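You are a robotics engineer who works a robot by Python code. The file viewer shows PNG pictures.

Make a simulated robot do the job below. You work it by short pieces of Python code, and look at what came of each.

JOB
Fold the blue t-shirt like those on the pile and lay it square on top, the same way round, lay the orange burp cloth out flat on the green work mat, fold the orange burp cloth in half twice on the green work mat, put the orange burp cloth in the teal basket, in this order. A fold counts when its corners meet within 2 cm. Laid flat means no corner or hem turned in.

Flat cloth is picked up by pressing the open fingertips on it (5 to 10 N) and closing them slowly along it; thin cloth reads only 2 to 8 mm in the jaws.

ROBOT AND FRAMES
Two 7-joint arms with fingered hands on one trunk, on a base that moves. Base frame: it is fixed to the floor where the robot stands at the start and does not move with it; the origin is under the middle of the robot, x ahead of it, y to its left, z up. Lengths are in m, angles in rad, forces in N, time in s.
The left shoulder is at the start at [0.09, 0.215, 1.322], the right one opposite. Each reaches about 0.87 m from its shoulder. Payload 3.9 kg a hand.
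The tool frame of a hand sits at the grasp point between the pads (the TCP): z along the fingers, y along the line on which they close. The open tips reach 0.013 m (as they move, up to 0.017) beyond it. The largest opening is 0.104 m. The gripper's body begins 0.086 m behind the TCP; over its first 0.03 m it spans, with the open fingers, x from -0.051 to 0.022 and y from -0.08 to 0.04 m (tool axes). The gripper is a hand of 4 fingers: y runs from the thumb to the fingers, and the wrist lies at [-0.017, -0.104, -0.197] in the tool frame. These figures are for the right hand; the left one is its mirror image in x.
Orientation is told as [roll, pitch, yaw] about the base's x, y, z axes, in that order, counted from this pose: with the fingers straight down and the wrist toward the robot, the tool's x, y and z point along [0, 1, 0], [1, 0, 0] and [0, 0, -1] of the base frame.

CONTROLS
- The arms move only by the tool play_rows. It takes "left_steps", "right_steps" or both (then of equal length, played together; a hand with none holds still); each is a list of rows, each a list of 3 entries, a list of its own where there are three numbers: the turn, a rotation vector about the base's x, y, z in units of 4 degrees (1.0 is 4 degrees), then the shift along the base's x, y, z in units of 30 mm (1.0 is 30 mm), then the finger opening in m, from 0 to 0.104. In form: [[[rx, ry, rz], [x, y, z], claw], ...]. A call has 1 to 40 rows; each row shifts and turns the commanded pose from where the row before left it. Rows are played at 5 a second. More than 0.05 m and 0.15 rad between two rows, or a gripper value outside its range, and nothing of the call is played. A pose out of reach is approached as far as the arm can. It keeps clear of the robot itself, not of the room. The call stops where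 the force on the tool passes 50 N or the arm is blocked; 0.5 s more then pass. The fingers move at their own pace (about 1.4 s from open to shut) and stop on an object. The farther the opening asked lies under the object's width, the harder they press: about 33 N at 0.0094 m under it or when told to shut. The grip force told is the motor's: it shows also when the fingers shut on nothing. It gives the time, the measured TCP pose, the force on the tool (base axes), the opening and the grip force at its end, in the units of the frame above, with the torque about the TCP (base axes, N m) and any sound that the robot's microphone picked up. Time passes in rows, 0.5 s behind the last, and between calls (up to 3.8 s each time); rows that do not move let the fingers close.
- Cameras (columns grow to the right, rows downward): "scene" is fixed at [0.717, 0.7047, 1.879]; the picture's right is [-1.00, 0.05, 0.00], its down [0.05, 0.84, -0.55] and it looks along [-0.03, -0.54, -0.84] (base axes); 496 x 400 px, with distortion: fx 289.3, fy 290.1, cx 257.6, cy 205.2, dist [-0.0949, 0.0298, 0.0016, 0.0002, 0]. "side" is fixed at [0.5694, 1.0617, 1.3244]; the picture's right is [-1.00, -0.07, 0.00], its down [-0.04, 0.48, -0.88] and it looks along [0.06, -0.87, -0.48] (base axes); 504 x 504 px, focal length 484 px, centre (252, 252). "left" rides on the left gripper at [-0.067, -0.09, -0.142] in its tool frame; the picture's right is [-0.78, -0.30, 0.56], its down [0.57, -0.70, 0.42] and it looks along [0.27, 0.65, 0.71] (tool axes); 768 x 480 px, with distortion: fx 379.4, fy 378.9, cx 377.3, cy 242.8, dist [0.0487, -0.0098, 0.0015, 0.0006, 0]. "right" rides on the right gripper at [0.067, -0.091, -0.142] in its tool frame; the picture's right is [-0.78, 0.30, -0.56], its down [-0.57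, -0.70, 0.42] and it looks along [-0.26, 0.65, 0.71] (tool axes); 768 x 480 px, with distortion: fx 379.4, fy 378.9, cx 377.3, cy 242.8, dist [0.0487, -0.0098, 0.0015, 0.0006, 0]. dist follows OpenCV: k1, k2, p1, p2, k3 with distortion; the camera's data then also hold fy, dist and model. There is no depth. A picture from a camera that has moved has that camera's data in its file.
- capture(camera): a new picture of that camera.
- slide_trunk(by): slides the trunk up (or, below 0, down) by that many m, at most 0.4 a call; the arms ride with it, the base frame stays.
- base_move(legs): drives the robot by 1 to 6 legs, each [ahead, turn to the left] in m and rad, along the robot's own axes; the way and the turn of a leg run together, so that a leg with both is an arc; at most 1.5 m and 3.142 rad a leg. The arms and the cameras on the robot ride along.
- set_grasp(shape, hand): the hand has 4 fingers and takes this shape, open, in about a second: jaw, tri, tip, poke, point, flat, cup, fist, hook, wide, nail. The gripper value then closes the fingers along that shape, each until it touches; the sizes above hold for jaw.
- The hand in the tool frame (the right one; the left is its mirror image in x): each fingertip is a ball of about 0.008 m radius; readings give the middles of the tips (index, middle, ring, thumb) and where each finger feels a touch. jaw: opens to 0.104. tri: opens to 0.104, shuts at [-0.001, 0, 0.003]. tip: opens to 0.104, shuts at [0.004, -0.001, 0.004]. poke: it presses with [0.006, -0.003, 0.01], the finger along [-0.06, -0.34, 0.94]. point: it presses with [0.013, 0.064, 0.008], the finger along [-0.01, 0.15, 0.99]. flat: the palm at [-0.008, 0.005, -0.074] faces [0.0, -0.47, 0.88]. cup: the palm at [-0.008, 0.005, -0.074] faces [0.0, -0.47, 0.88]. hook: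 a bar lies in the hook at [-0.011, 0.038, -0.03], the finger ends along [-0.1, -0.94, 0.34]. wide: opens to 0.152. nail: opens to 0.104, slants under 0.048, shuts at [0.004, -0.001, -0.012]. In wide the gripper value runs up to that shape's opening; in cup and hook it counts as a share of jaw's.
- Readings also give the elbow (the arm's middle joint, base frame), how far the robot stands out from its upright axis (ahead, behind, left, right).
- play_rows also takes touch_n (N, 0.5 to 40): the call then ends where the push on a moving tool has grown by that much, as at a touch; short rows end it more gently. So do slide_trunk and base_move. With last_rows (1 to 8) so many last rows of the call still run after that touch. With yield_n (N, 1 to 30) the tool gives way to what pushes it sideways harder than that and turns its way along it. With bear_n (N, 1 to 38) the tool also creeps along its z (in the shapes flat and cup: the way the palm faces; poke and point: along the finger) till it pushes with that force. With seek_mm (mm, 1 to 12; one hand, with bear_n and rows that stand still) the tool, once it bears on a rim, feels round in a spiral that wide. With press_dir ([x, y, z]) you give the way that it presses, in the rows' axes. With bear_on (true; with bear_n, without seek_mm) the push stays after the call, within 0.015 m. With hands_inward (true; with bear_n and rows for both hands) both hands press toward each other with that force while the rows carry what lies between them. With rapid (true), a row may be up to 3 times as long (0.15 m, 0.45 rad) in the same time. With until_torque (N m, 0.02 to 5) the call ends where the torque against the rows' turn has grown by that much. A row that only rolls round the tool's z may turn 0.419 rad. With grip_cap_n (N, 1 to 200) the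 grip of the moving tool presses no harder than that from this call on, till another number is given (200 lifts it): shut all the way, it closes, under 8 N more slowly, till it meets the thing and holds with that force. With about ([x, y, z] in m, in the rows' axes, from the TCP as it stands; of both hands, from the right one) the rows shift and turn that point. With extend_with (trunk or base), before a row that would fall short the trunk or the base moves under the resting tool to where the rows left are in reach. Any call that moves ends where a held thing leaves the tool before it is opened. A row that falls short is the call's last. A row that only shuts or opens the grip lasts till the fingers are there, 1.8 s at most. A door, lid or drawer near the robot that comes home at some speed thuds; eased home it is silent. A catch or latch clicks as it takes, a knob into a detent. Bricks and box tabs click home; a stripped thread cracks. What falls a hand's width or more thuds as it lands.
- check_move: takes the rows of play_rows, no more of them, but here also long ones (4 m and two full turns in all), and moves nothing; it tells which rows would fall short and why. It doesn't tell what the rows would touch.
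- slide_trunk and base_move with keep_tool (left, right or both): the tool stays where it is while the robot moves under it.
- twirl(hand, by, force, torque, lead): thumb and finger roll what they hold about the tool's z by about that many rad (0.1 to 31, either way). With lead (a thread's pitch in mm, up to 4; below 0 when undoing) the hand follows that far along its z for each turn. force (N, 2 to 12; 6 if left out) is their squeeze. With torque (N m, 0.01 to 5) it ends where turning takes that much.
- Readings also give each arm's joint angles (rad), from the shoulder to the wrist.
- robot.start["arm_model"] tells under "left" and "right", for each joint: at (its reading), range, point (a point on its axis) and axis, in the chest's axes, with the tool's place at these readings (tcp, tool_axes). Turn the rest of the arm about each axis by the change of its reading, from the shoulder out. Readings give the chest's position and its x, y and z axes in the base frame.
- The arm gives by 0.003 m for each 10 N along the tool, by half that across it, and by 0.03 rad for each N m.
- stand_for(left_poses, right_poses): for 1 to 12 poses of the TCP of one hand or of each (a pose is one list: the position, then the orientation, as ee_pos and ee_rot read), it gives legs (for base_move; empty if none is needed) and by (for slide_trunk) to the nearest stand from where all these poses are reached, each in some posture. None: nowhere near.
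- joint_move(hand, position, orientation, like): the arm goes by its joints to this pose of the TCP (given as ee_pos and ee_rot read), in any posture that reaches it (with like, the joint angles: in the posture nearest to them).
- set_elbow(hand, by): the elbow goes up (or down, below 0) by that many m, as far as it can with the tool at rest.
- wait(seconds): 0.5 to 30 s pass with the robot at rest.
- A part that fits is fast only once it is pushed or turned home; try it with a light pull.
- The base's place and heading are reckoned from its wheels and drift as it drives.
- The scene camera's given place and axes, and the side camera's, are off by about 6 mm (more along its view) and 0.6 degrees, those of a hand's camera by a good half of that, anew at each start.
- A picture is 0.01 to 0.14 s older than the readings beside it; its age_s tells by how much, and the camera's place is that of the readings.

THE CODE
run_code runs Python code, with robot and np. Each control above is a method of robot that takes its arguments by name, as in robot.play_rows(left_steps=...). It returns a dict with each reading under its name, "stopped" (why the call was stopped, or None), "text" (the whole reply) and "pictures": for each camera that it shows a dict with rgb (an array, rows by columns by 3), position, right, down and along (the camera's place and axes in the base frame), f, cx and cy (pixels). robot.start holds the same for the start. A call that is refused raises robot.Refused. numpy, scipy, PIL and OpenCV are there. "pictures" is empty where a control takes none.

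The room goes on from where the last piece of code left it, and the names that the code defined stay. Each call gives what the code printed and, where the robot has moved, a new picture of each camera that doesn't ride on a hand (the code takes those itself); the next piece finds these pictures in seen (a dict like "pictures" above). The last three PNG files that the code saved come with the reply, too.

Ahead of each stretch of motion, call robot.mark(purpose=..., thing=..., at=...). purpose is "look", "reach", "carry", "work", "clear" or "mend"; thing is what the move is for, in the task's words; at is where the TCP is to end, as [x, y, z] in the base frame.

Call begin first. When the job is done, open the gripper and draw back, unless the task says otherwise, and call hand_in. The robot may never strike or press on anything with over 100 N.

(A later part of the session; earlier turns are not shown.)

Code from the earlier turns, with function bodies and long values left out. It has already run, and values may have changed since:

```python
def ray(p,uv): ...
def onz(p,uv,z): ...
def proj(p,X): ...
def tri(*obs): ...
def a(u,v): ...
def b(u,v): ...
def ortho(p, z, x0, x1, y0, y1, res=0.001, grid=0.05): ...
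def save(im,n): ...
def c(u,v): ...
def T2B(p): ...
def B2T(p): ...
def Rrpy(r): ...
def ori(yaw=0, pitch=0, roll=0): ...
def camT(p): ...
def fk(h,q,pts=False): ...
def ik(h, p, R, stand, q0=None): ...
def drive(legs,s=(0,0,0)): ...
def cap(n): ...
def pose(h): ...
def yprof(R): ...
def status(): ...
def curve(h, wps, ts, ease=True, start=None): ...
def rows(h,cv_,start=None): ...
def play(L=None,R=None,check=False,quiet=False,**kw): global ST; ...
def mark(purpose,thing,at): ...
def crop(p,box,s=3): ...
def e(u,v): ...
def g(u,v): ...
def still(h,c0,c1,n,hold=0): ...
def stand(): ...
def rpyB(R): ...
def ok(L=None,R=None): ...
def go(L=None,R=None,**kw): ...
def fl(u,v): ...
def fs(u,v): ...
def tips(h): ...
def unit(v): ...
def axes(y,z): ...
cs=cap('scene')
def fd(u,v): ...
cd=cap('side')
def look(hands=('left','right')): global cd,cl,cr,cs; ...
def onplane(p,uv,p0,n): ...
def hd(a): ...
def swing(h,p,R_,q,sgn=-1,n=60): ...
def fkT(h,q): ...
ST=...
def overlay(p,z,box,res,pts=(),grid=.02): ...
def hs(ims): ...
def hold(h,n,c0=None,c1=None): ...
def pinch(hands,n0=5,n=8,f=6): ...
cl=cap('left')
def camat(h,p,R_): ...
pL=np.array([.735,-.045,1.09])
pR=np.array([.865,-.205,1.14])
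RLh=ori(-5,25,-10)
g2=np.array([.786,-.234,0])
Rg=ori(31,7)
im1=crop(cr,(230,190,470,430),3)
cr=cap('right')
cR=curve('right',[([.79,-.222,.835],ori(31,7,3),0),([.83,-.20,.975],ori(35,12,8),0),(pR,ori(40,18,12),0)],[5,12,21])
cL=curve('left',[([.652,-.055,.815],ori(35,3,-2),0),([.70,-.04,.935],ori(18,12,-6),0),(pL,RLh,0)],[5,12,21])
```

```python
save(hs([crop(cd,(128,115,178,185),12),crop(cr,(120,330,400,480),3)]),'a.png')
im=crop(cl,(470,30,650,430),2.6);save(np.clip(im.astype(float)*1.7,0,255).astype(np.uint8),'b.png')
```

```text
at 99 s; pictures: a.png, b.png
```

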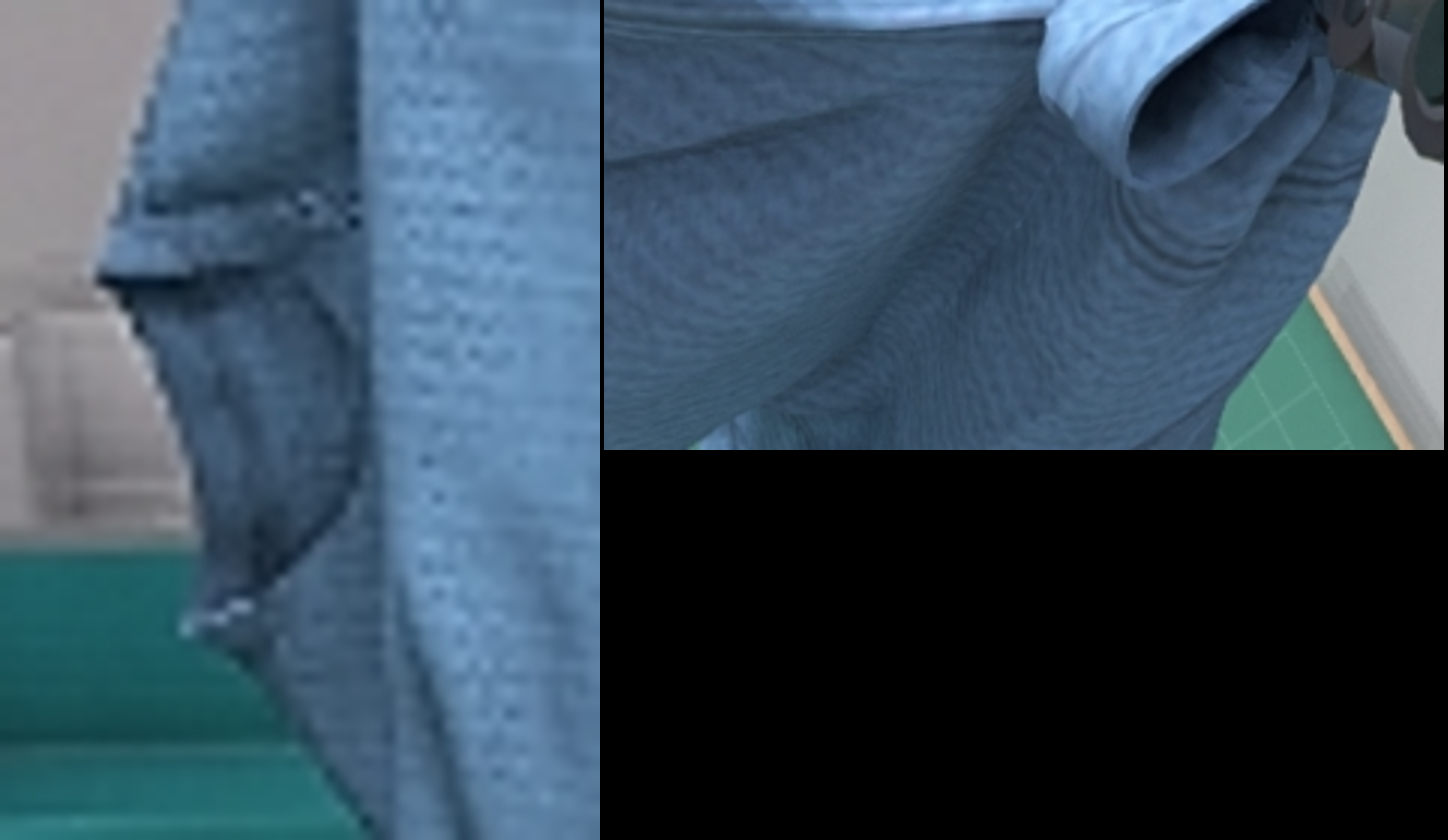

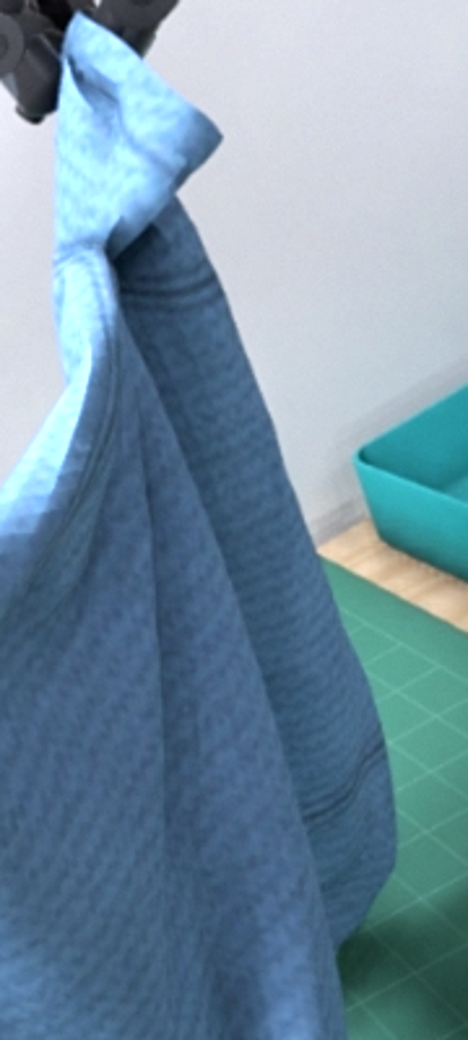

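```python
pR2=np.array([.865,-.30,1.16]);pL2=pR2+.222*hd(160)-[0,0,.055]
mv=hd(77)
def layplan(RL0):
    wR=[(pR2,ori(42,18,14),0),(pR2+mv*.07-[0,0,.05],None,0),(pR2+mv*.2-[0,0,.17],ori(44,22,12),0),(pR2+mv*.315-[0,0,.285],ori(45,26,8),0)]
    wL=[(pL2,RL0,0),(pL2+mv*.07-[0,0,.05],None,0),(pL2+mv*.2-[0,0,.17],ori(32,5,-22),0),(pL2+mv*.315-[0,0,.285],ori(42,5,-12),0)]
    return wL,wR
print(pL2)
for RL0 in(ori(22,5,-30),ori(15,8,-35)):
    wL,wR=layplan(RL0)
    print(ok(curve('left',wL,[12,17,25,33]),curve('right',wR,[12,17,25,33])),wL[-1][0],wR[-1][0])
```

```text
[ 0.6564 -0.2241  1.105 ]
True [0.7272 0.0829 0.82  ] [0.9359 0.0069 0.875 ]
True [0.7272 0.0829 0.82  ] [0.9359 0.0069 0.875 ]
at 99 s; pictures: scene, side
```

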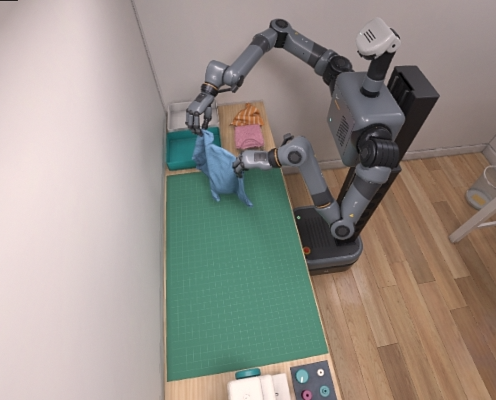

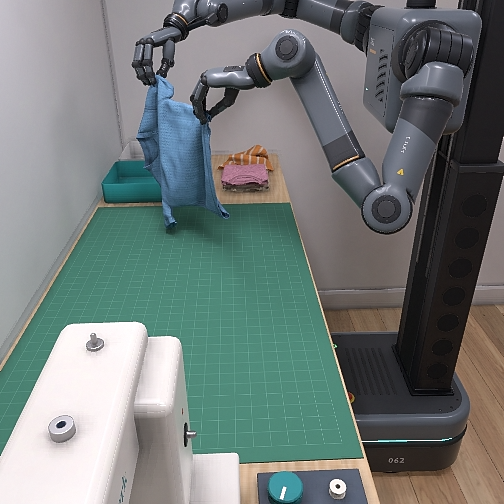

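```python
wL,wR=layplan(ori(22,5,-30))
mark('carry','blue t-shirt',pR2)
go(curve('left',wL[:1],[13]),curve('right',wR[:1],[13]))
look();save(np.vstack([cl['rgb'],cr['rgb']]),'a.png')
save(hs([crop(cd,(120,25,270,235),4.5),crop(cs,(180,90,280,215),7.5)]),'b.png')
```

```text
t 102.1 stopped None
left [ 0.6564 -0.2239  1.1056] ypr [ 21.5   4.8 -29.7] F [-0.  -0.1  0. ] w 0.0013 gf 32.7 elb [ 0.44 -0.01  0.96] q [0.475, -0.072, -0.846, 2.313, -0.377, -2.018, 1.326]
right [ 0.8662 -0.2997  1.1599] ypr [42.  18.  13.5] F [ 0.9 -1.  -0.4] w 0.0102 gf 16.1 elb [ 0.48 -0.61  1.29] q [1.492, 1.321, -1.227, 1.737, 2.098, -0.698, -0.086]
at 103 s; pictures: scene, side, a.png, b.png
```

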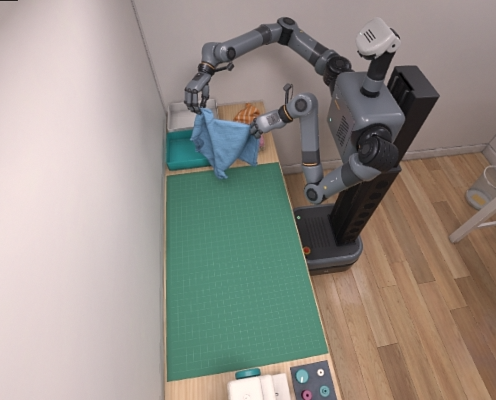

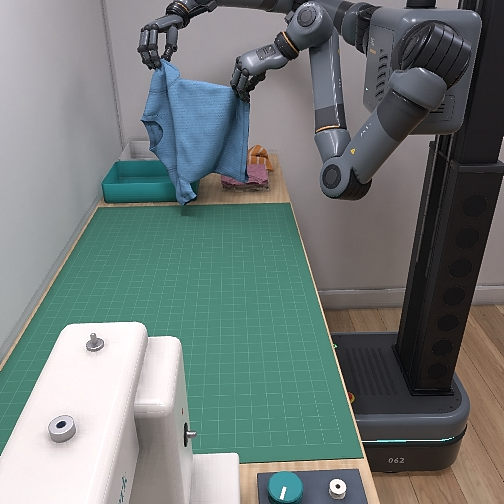

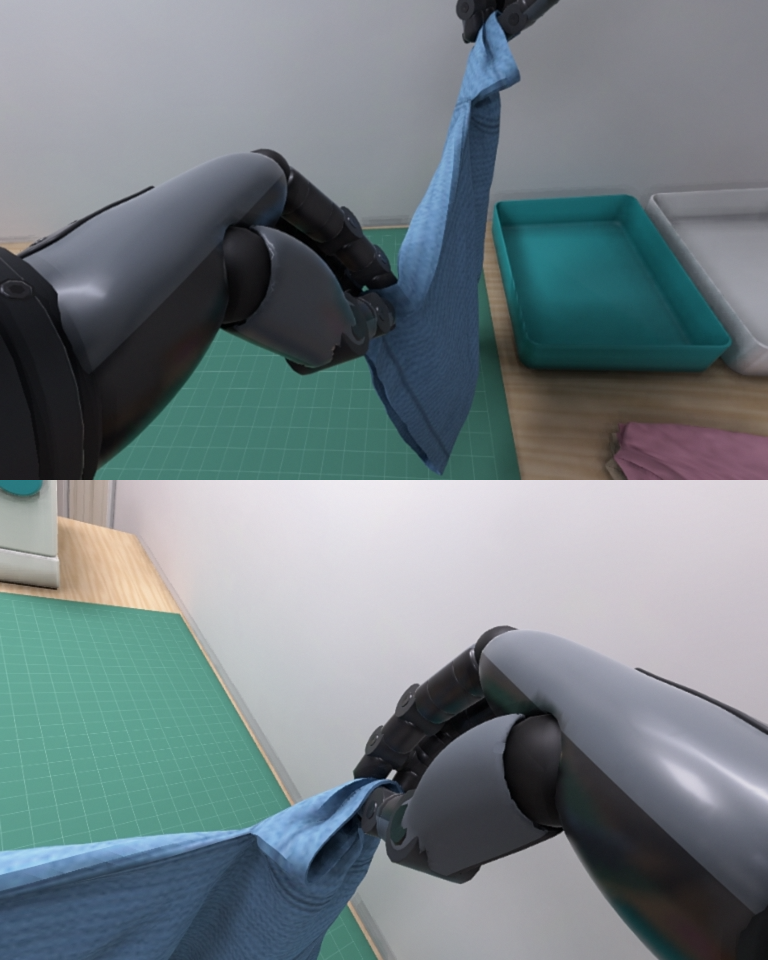

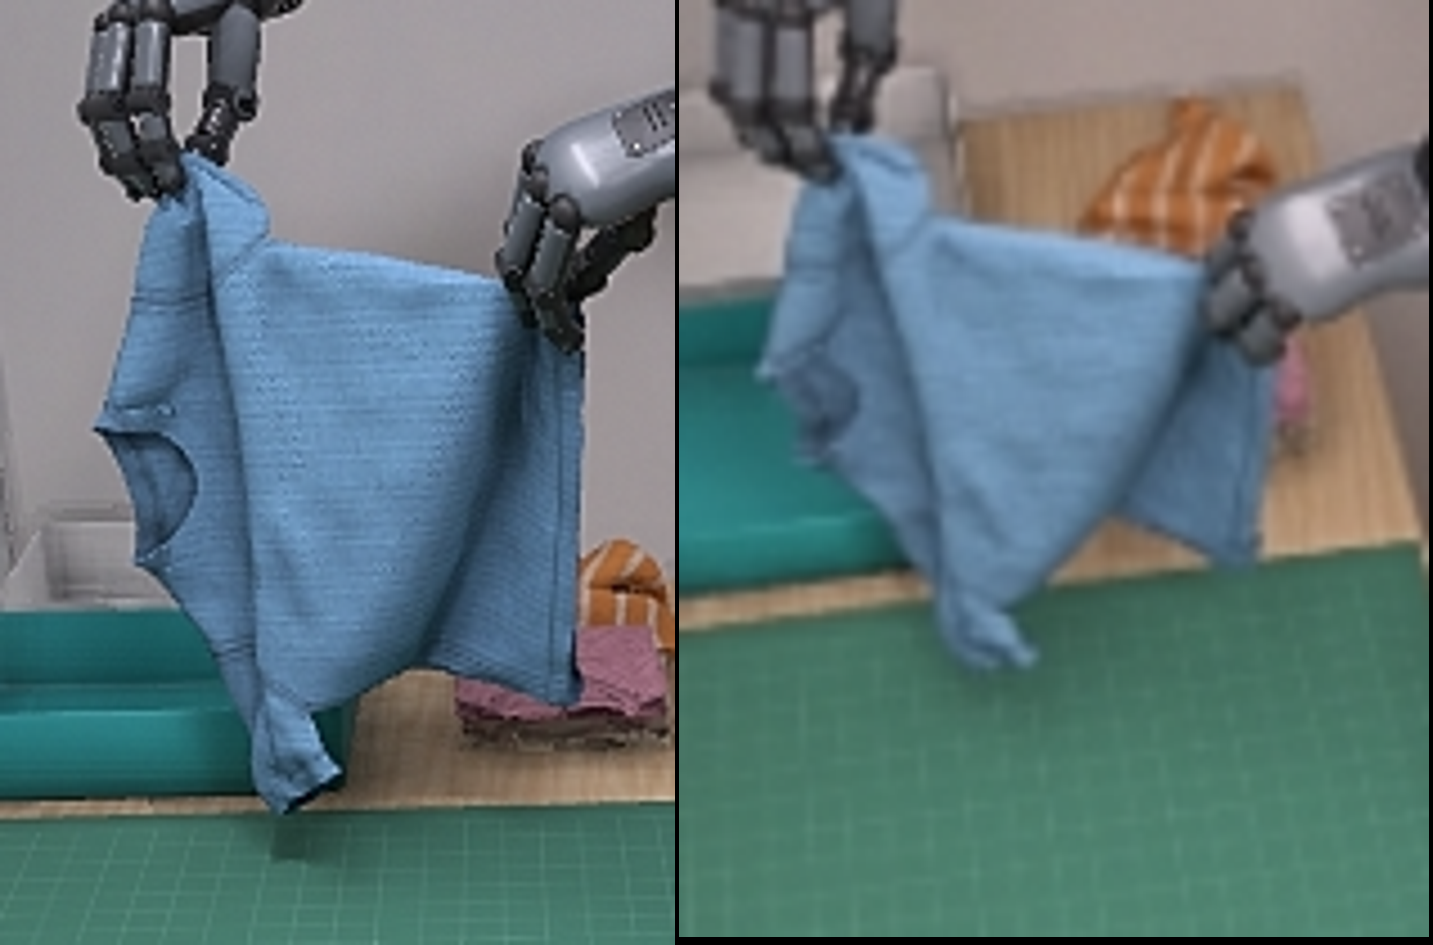

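```python
def off(head,dz,L): return hd(head)*np.sqrt(L*L-dz*dz)+[0,0,dz]
r1=pR2+mv*.065-[0,0,.045];r2=pR2+mv*.2-[0,0,.165];r3=pR2+mv*.315-[0,0,.28]
wR=[(r1,ori(42,18,14),0),(r2,ori(44,22,12),0),(r3,ori(45,26,8),0)]
wL=[(r1+off(160,-.02,.228),ori(22,5,-30),0),(r2+off(159,-.02,.228),ori(32,5,-22),0),(r3+off(153,-.06,.222),ori(42,5,-12),0)]
mark('carry','blue t-shirt',r3)
go(curve('left',wL,[5,12,20]),curve('right',wR,[5,12,20]))
look();save(np.vstack([cl['rgb'],cr['rgb']]),'a.png')
save(hs([ortho(k,.768,.52,1.05,-.35,.2,.0008) for k in(cs,cd)]),'b.png')
```

```text
t 107.5 stopped None
left [0.7447 0.1045 0.8186] ypr [ 41.9   5.2 -12.4] F [ 0.2 -0.1 -0.9] w 0.0012 gf 33.0 elb [0.28 0.15 0.93] q [-0.126, 0.368, -0.323, 1.991, -0.291, -1.265, 1.26]
right [0.9343 0.0063 0.8805] ypr [45.1 26.2  8.2] F [ 0.5 -0.1 -0.1] w 0.0102 gf 16.2 elb [ 0.58 -0.35  1.13] q [1.297, 0.18, -1.607, 0.859, 1.134, -0.035, 0.555]
at 108 s; pictures: scene, side, a.png, b.png
```

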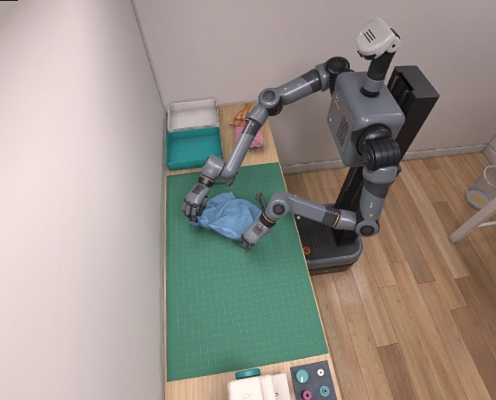

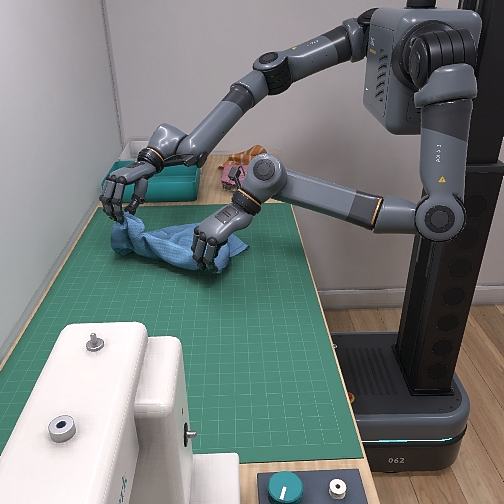

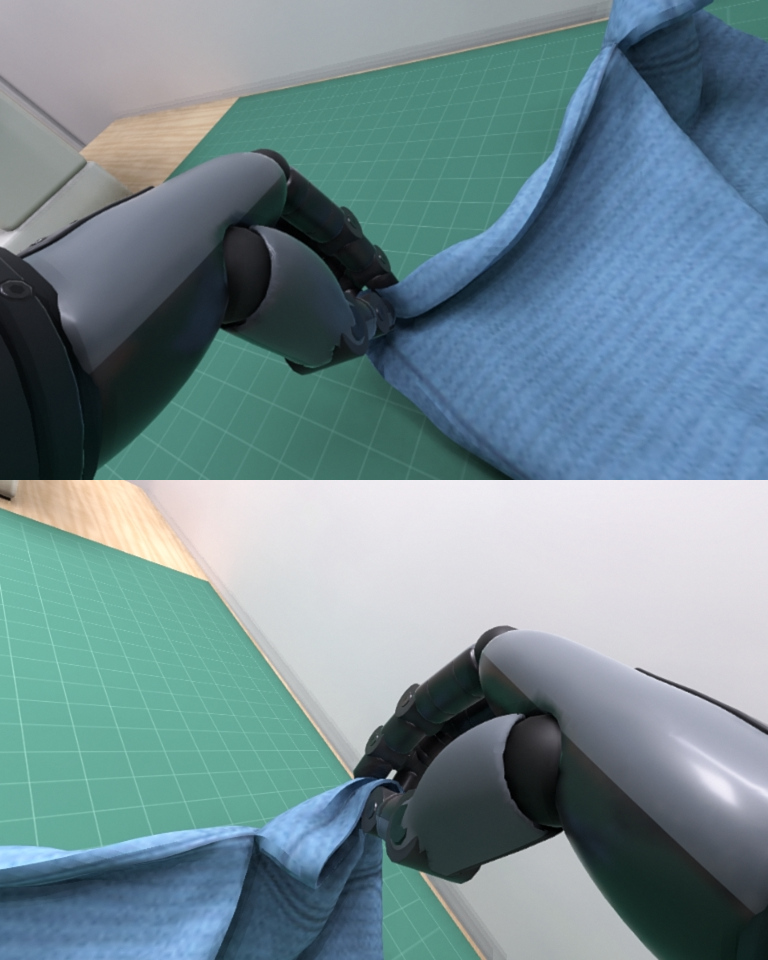

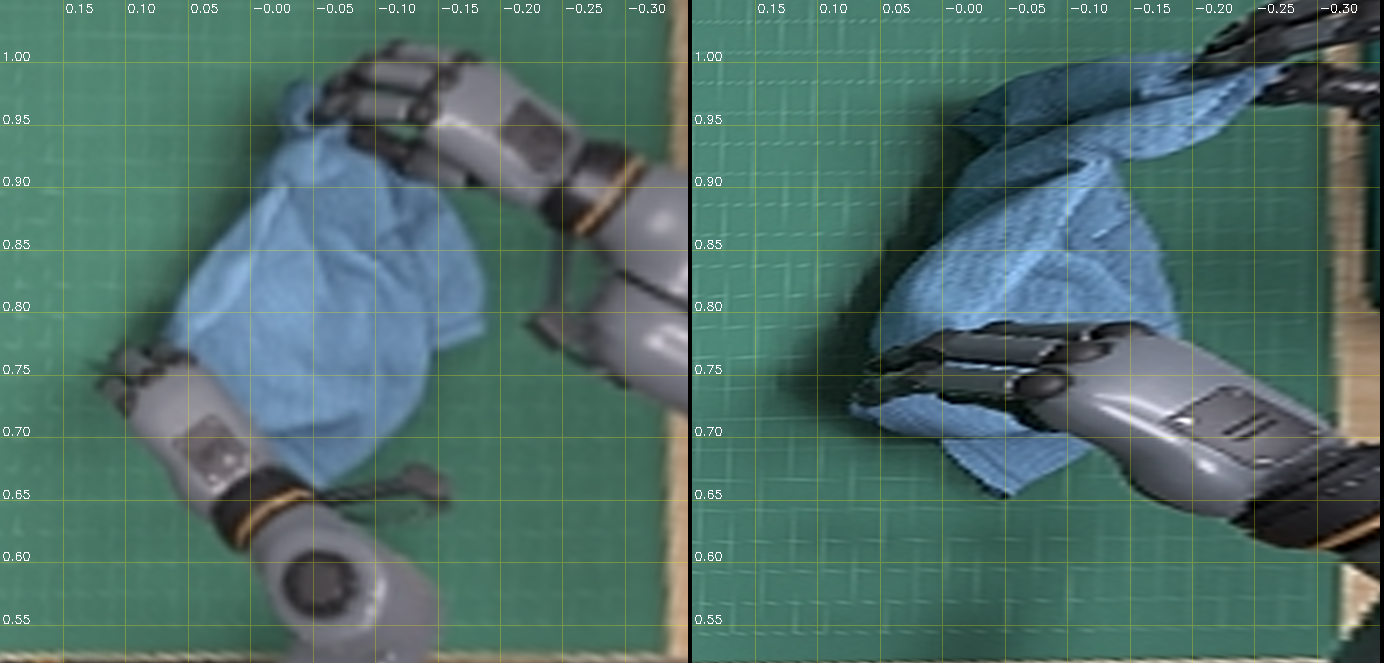

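```python
save(crop(cs,(180,180,275,255),12),'a.png');save(crop(cd,(95,195,255,285),8),'b.png')
```

```text
at 108 s; pictures: a.png, b.png
```

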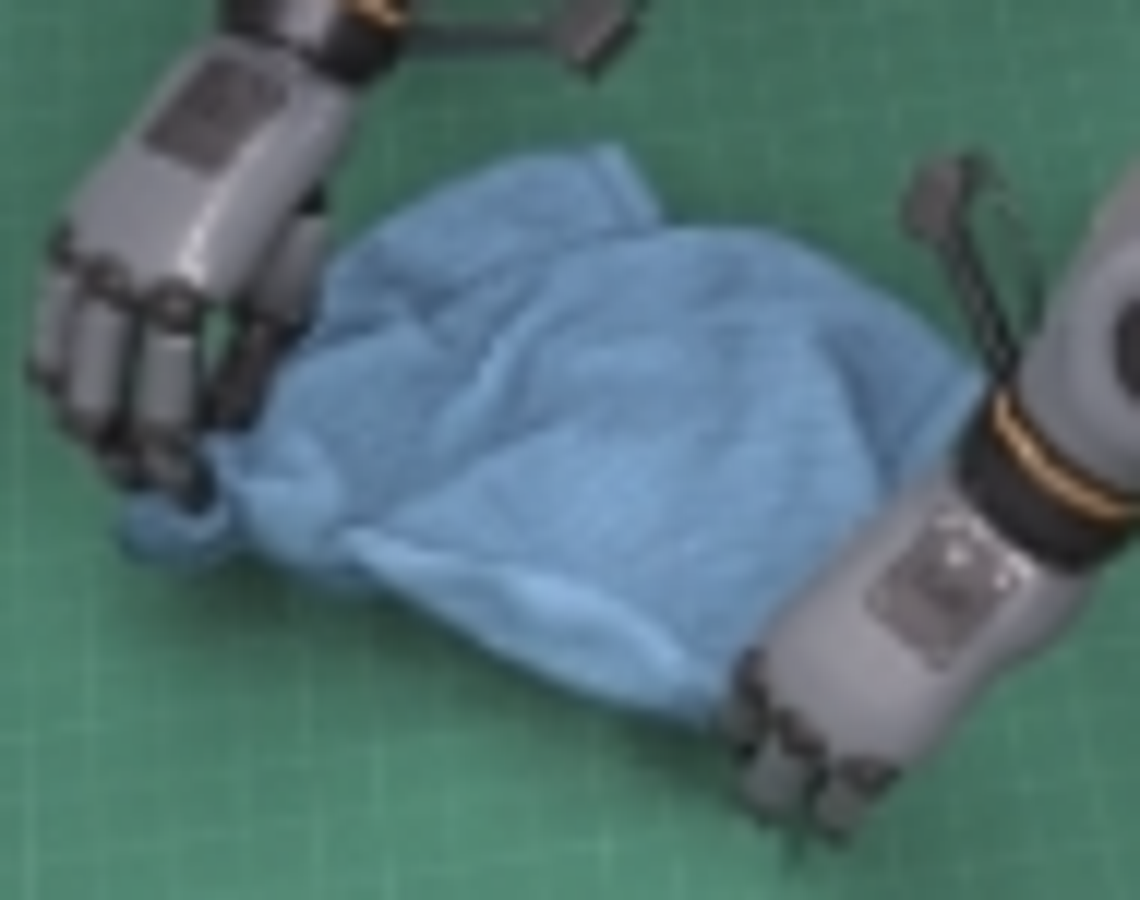

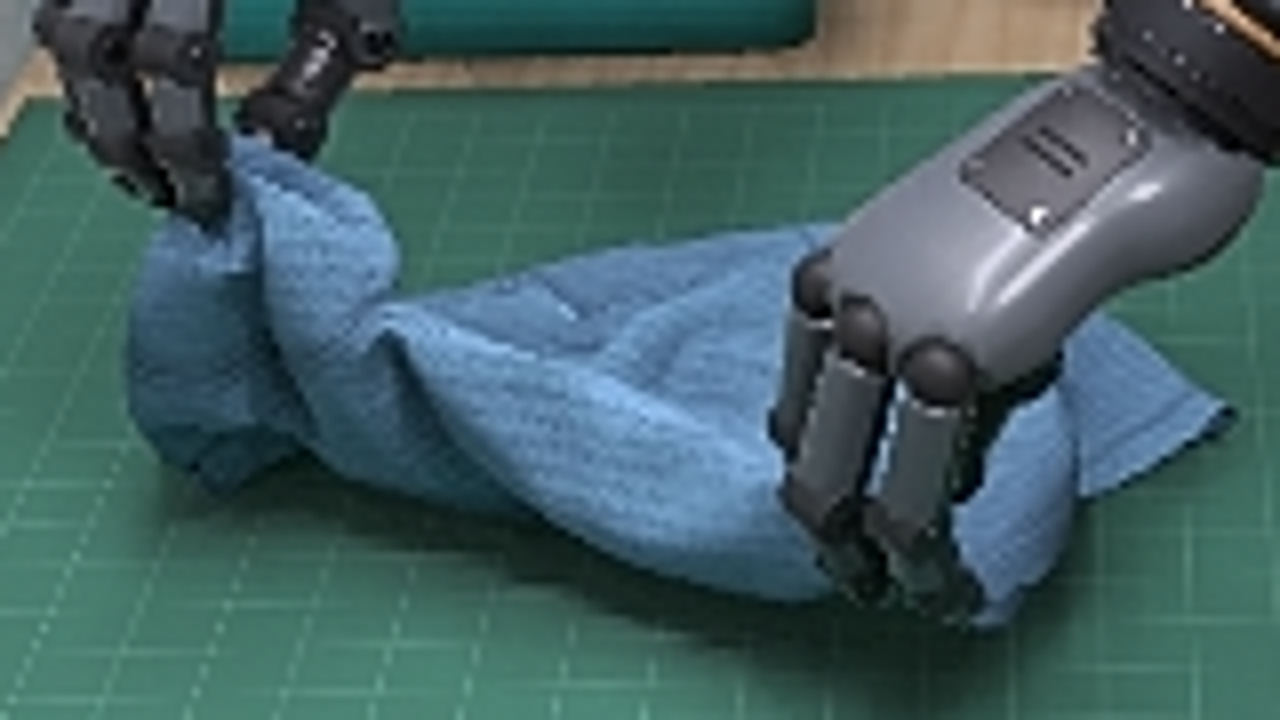

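```python
RR=ori(55,30,5)
wR=[([.915,.05,.805],RR,0),(None,None,.02),([.913,.05,.81],None,.055),([.90,.02,.89],ori(50,25,3),.06),([.84,-.27,.95],ori(25,5,0),.06)]
wL=[([.757,.135,.79],ori(44,5,-8),0),(None,None,.02),([.757,.135,.795],None,.055),([.755,.14,.87],ori(30,5,-5),.06),([.78,.16,.96],ori(-55,5,0),.06)]
ts=[6,8,11,15,29]
cL=curve('left',wL,ts);cR=curve('right',wR,ts)
mark('clear','blue t-shirt',[.84,-.27,.95])
go(cL,cR)
look();save(np.vstack([cl['rgb'],cr['rgb']]),'a.png')
save(hs([ortho(k,.768,.55,1.05,-.3,.2,.0008) for k in(cs,cd)]),'b.png')
save(hs([ortho(k,.768,.55,1.05,-.3,.2,.0008) for k in(cl,cr)]),'c.png')
```

```text
right hand would fall short: row 4, 5, 6, 24, 26, 29 (row 4: the arm is stretched; short by 0.017 m and 0.035 rad; another posture of the arm reaches the last pose; with extend_with the robot looks for a place from which the rows are in reach)
left fingertips at the last pose, as now bent (base frame): [[0.759, 0.23, 0.958], [0.773, 0.243, 0.958], [0.783, 0.26, 0.96], [0.757, 0.244, 0.961]]
right fingertips at the last pose, as now bent (base frame): [[0.87, -0.165, 0.947], [0.879, -0.181, 0.948], [0.887, -0.199, 0.95], [0.861, -0.178, 0.95]]
Traceback (most recent call last):
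  File "code52", line 8, in <module>
    go(cL,cR)
    ~~^^^^^^^
  File "code16", line 16, in go
    if not ok(L,R): raise RuntimeError('not in reach')
                    ^^^^^^^^^^^^^^^^^^^^^^^^^^^^^^^^^^
RuntimeError: not in reach
at 108 s; pictures: scene, side
```

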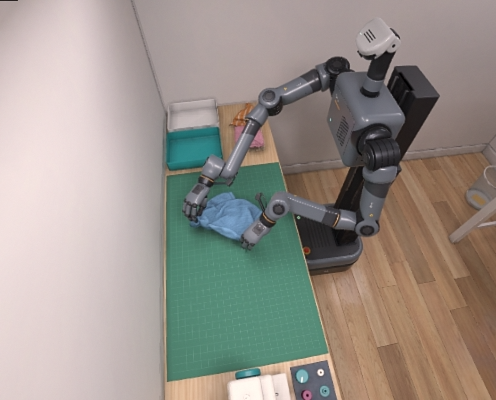

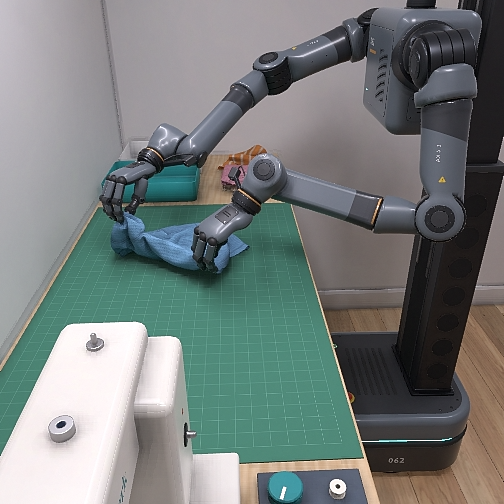

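```python
good=None
for tgt,RR in(([.905,.04,.812],ori(40,28,5)),([.90,.03,.815],ori(35,28,5)),([.895,.025,.815],ori(30,26,8))):
  for Rend in(ori(20,5,0),ori(10,10,0)):
    t_=np.array(tgt)
    wR=[(t_,RR,0),(None,None,.02),(t_+[-.002,0,.005],None,.055),(t_+[-.01,-.025,.08],ori(30,22,3),.06),([.84,-.27,.95],Rend,.06)]
    cR=curve('right',wR,[6,8,11,15,30])
    if ok(R=cR): good=(tgt,cR);break
  if good:break
print(good and good[0])
if good:
    cL=curve('left',wL,[6,8,11,15,30]);go(cL,good[1])
    look();save(np.vstack([cl['rgb'],cr['rgb']]),'a.png')
    save(hs([ortho(k,.768,.55,1.05,-.3,.2,.0008) for k in(cs,cd)]),'b.png')
    save(hs([ortho(k,.768,.55,1.05,-.3,.2,.0008) for k in(cl,cr)]),'c.png')
```

```text
[0.905, 0.04, 0.812]
t 115.3 stopped None
left [0.78   0.1589 0.9594] ypr [-54.9   5.1   0.3] F [ 0.2 -0.4  0.7] w 0.0589 gf 0.1 elb [0.38 0.29 1.06] q [0.225, 0.97, 0.037, 1.834, 1.475, -1.353, -0.618]
right [ 0.8372 -0.2703  0.9492] ypr [20.1  5.   0.2] F [-0.5 -0.8 -0.3] w 0.059 gf 0.0 elb [ 0.48 -0.56  1.07] q [0.702, 0.796, -0.792, 1.915, 0.621, -1.157, 0.705]
at 115 s; pictures: scene, side, a.png, b.png, c.png
```

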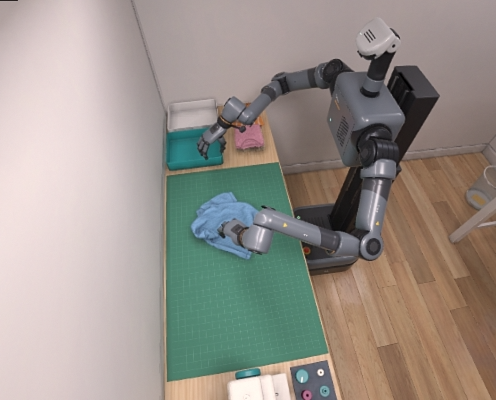

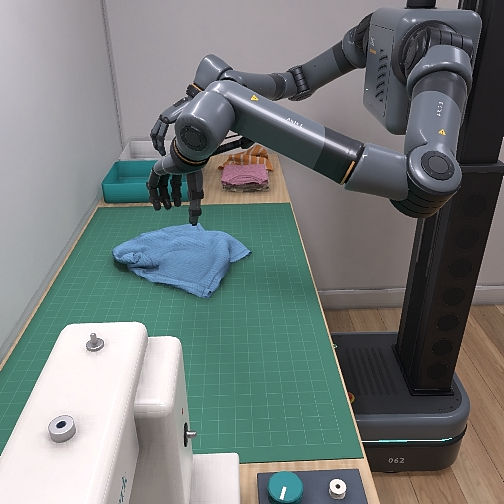

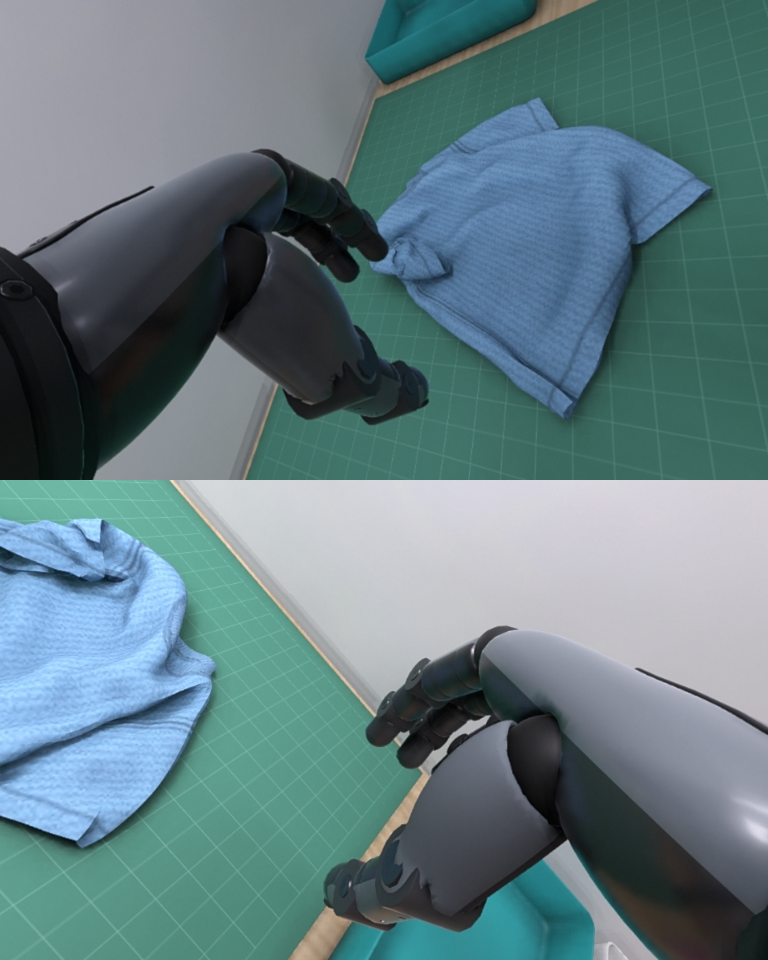

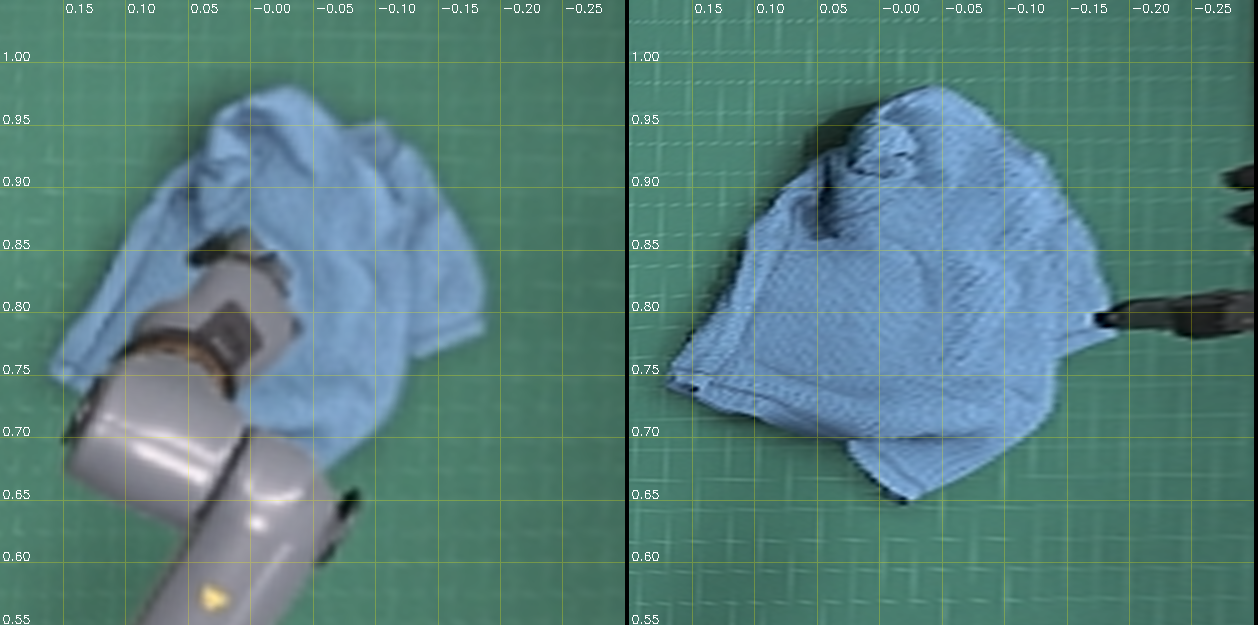

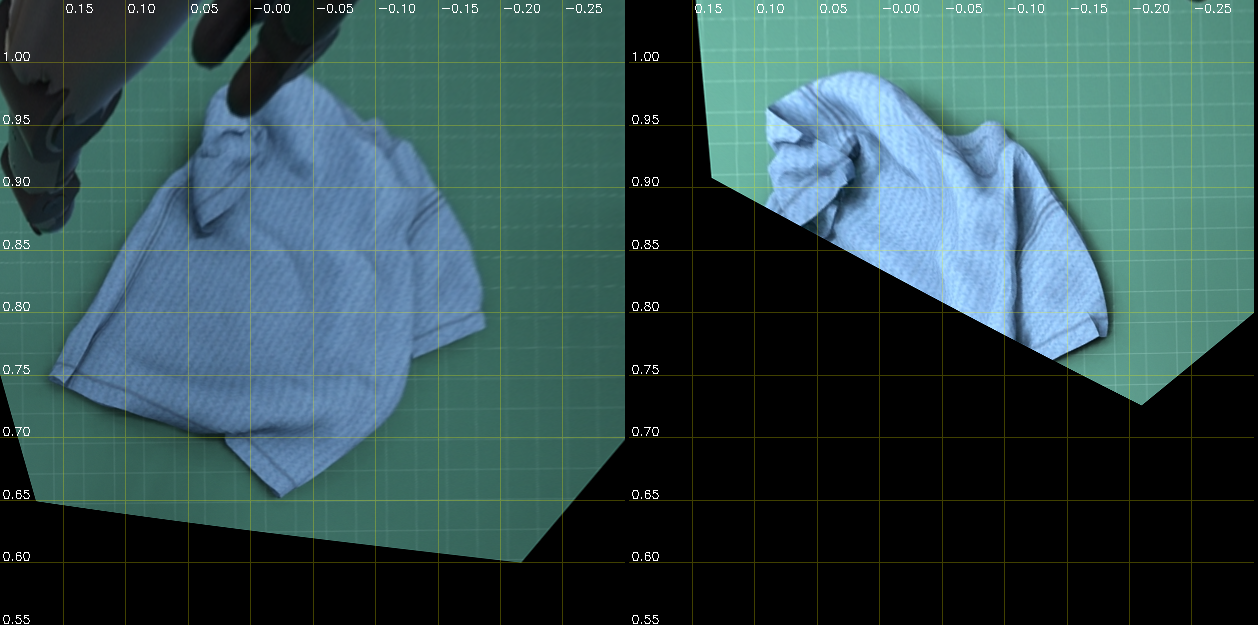

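```python
V2=(cl,cr,cd,cs)
save(crop(cr,(0,20,240,380),3),'a.png');save(hs([crop(cl,(350,170,480,310),5),crop(cd,(105,220,185,290),9)]),'b.png')
```

```text
at 115 s; pictures: a.png, b.png
```

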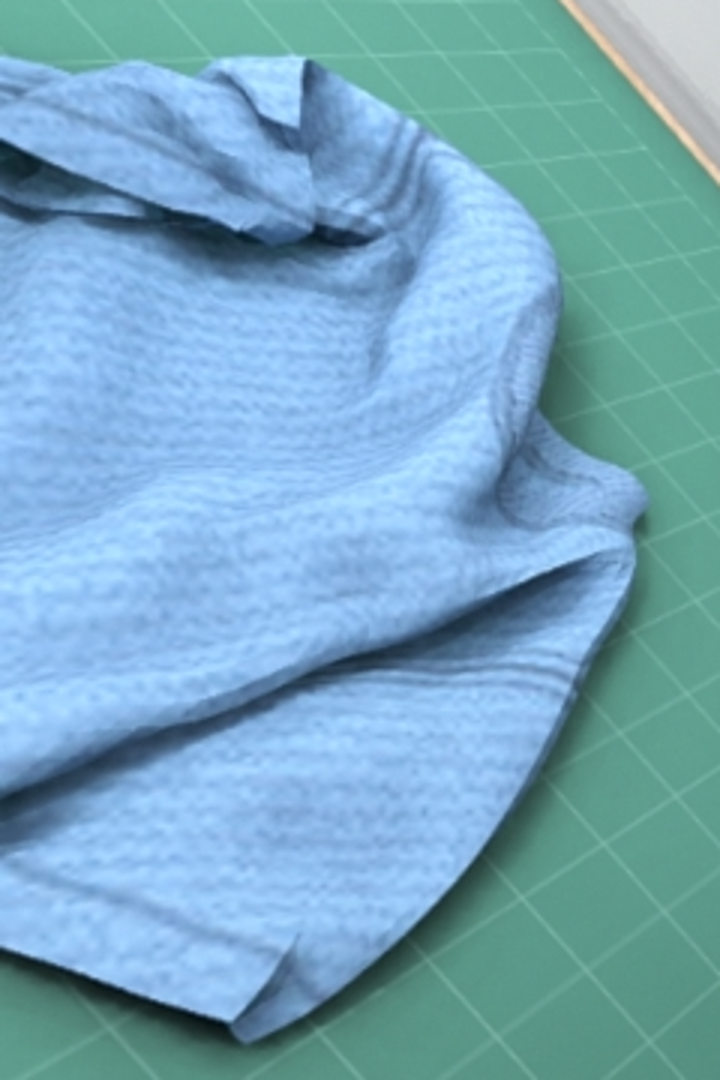

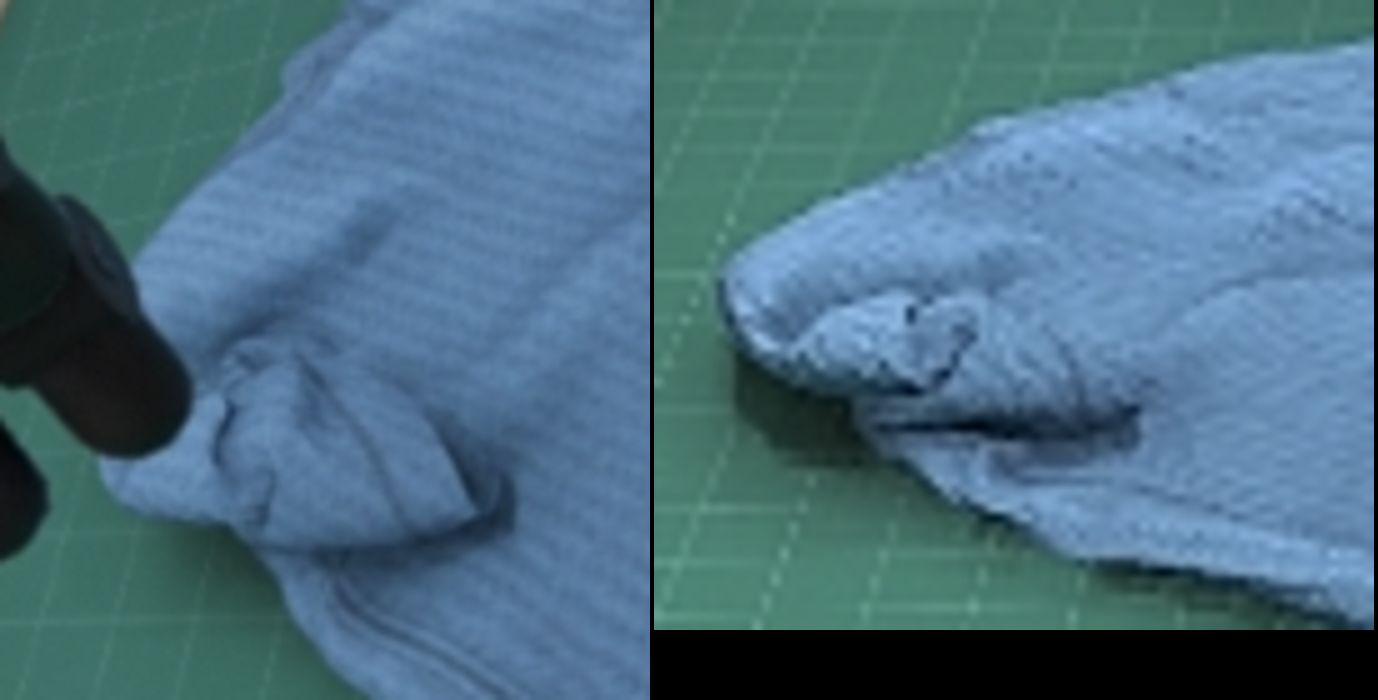

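```python
gR=np.array([.79,-.16,0]);gL=np.array([.945,.02,0])
mark('reach','blue t-shirt',gR+[0,0,.777])
cR=curve('right',[(gR+[0,0,.825],ori(20,7),.05)],[13])
cL=curve('left',[(gL+[-.01,0,.865],ori(15,5),.04)],[13])
go(cL,cR)
look();save(np.vstack([cl['rgb'],cr['rgb']]),'a.png')
save(hs([crop(cl,(280,180,560,460),3),overlay(cr,.768,(.70,.88,-.25,-.07),.0003,tips('right'))]),'b.png')
```

```text
t 118.4 stopped None
left [0.935  0.0196 0.8665] ypr [14.7  4.7 -0.1] F [ 0.1  0.5 -0.5] w 0.0397 gf 0.1 elb [0.49 0.13 1.  ] q [0.593, 0.387, -0.497, 1.368, 0.073, -1.213, 0.883]
right [ 0.7941 -0.1603  0.8253] ypr [19.8  6.9 -0.2] F [ 0.2  0.1 -0.1] w 0.0504 gf 0.0 elb [ 0.47 -0.49  1.  ] q [0.593, 0.508, -1.059, 1.735, 0.152, -1.047, 0.955]
at 118 s; pictures: scene, side, a.png, b.png
```

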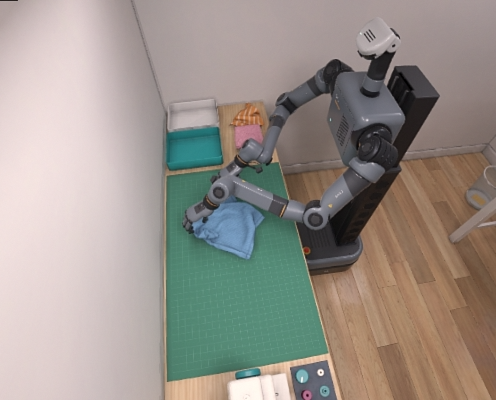

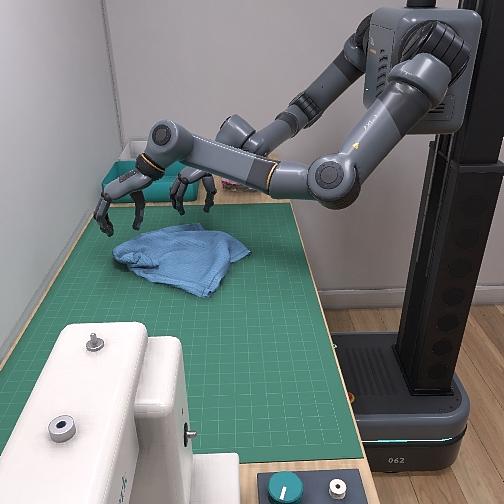

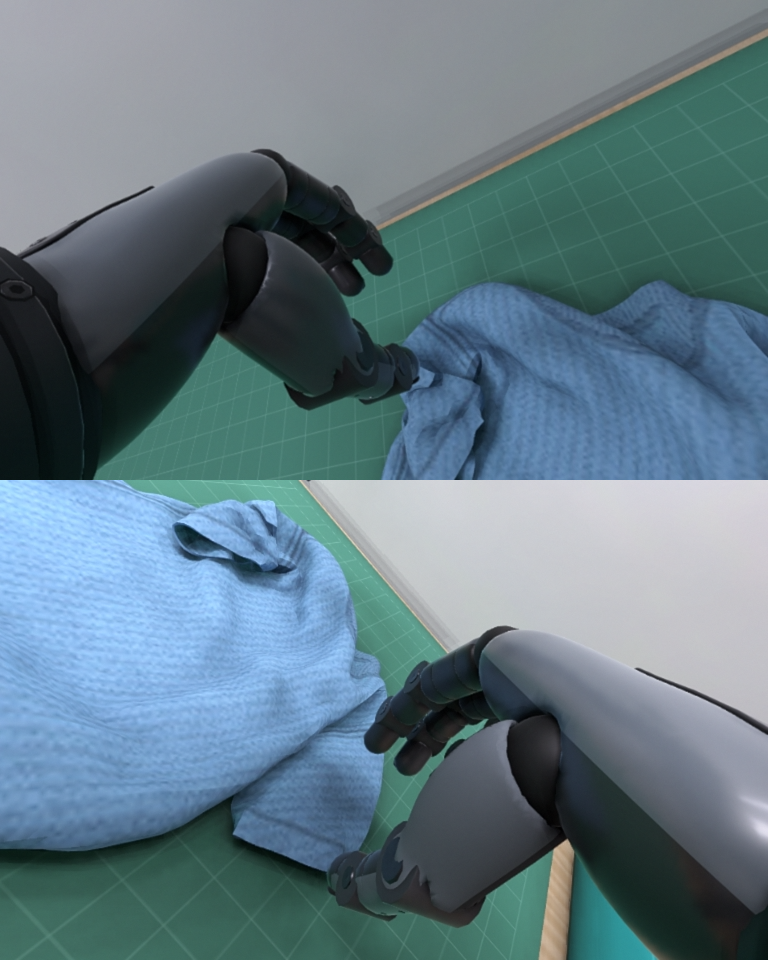

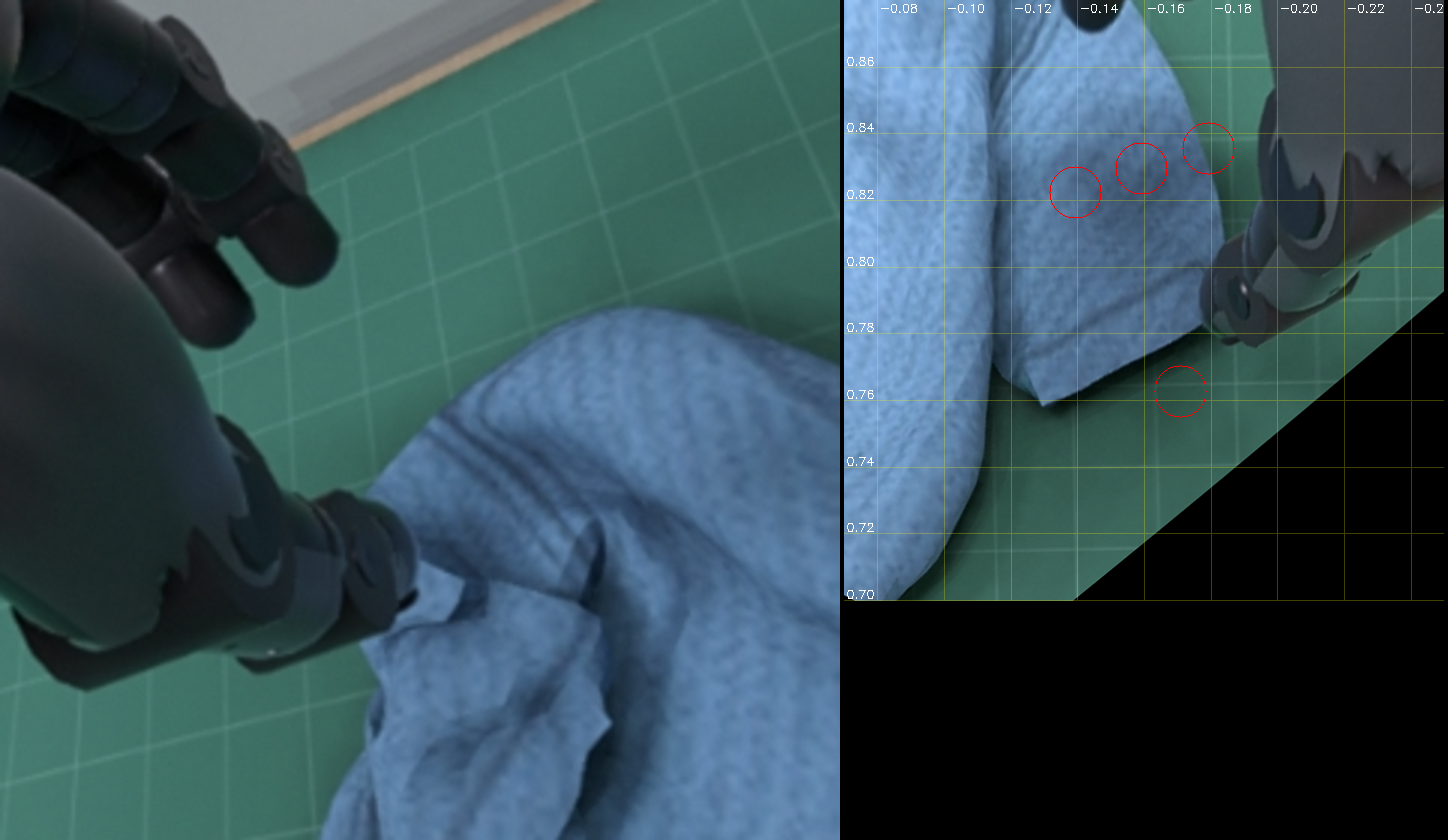

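```python
def f3(u,v): return (280+u/3-.5,180+v/3-.5)
def o3(u,v): return (u/3-.5,20+v/3-.5)
cr2=V2[1];cl2=V2[0]
print('seam top',tri((cl,f3(440,415)),(cr2,o3(422,132))))
print('seam low',tri((cl,f3(570,550)),(cr2,o3(372,215))))
print('cuff tip',tri((cl,f3(600,520)),(cr2,o3(382,232))))
print('cuff 2',tri((cl,f3(598,615)),(cr2,o3(310,235))))
print('sleeve knee',tri((cl2,(350+222/5,170+395/5)),(cr2,o3(305,60))),tri((cr,(274,21)),(cl2,(350+222/5,170+395/5))))
print('roll',tri((cl,f3(630,308)),(cr2,o3(558,280))))
print('cuff low',tri((cr,(173,47)),(cl2,(350+478/5,170+520/5))))
save(crop(cr,(160,0,380,150),5),'a.png')
```

```text
seam top (array([0.9605, 0.0302, 0.7956]), [array([-0.9,  4. ]), array([3.3, 0.5])])
seam low (array([0.9311, 0.0107, 0.7856]), [array([-0.4,  1.3]), array([1. , 0.2])])
cuff tip (array([0.934 , 0.0054, 0.7832]), [array([-1.4,  5.5]), array([4.3, 0.7])])
cuff 2 (array([0.9189, 0.0127, 0.7763]), [array([-1.9,  5.9]), array([4.9, 1.1])])
sleeve knee (array([0.9147, 0.031 , 0.8174]), [array([-7.5, -1.6]), array([-8.6,  5.8])]) (array([0.9079, 0.0314, 0.8169]), [array([-4. ,  1.5]), array([-2.3, -1.6])])
roll (array([ 0.9879, -0.0074,  0.7653]), [array([-0.2,  2.9]), array([ 2.1, -0.2])])
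cuff low (array([0.8572, 0.0488, 0.7813]), [array([ 2.9, -1. ]), array([1.8, 0.8])])
at 118 s; pictures: a.png
```

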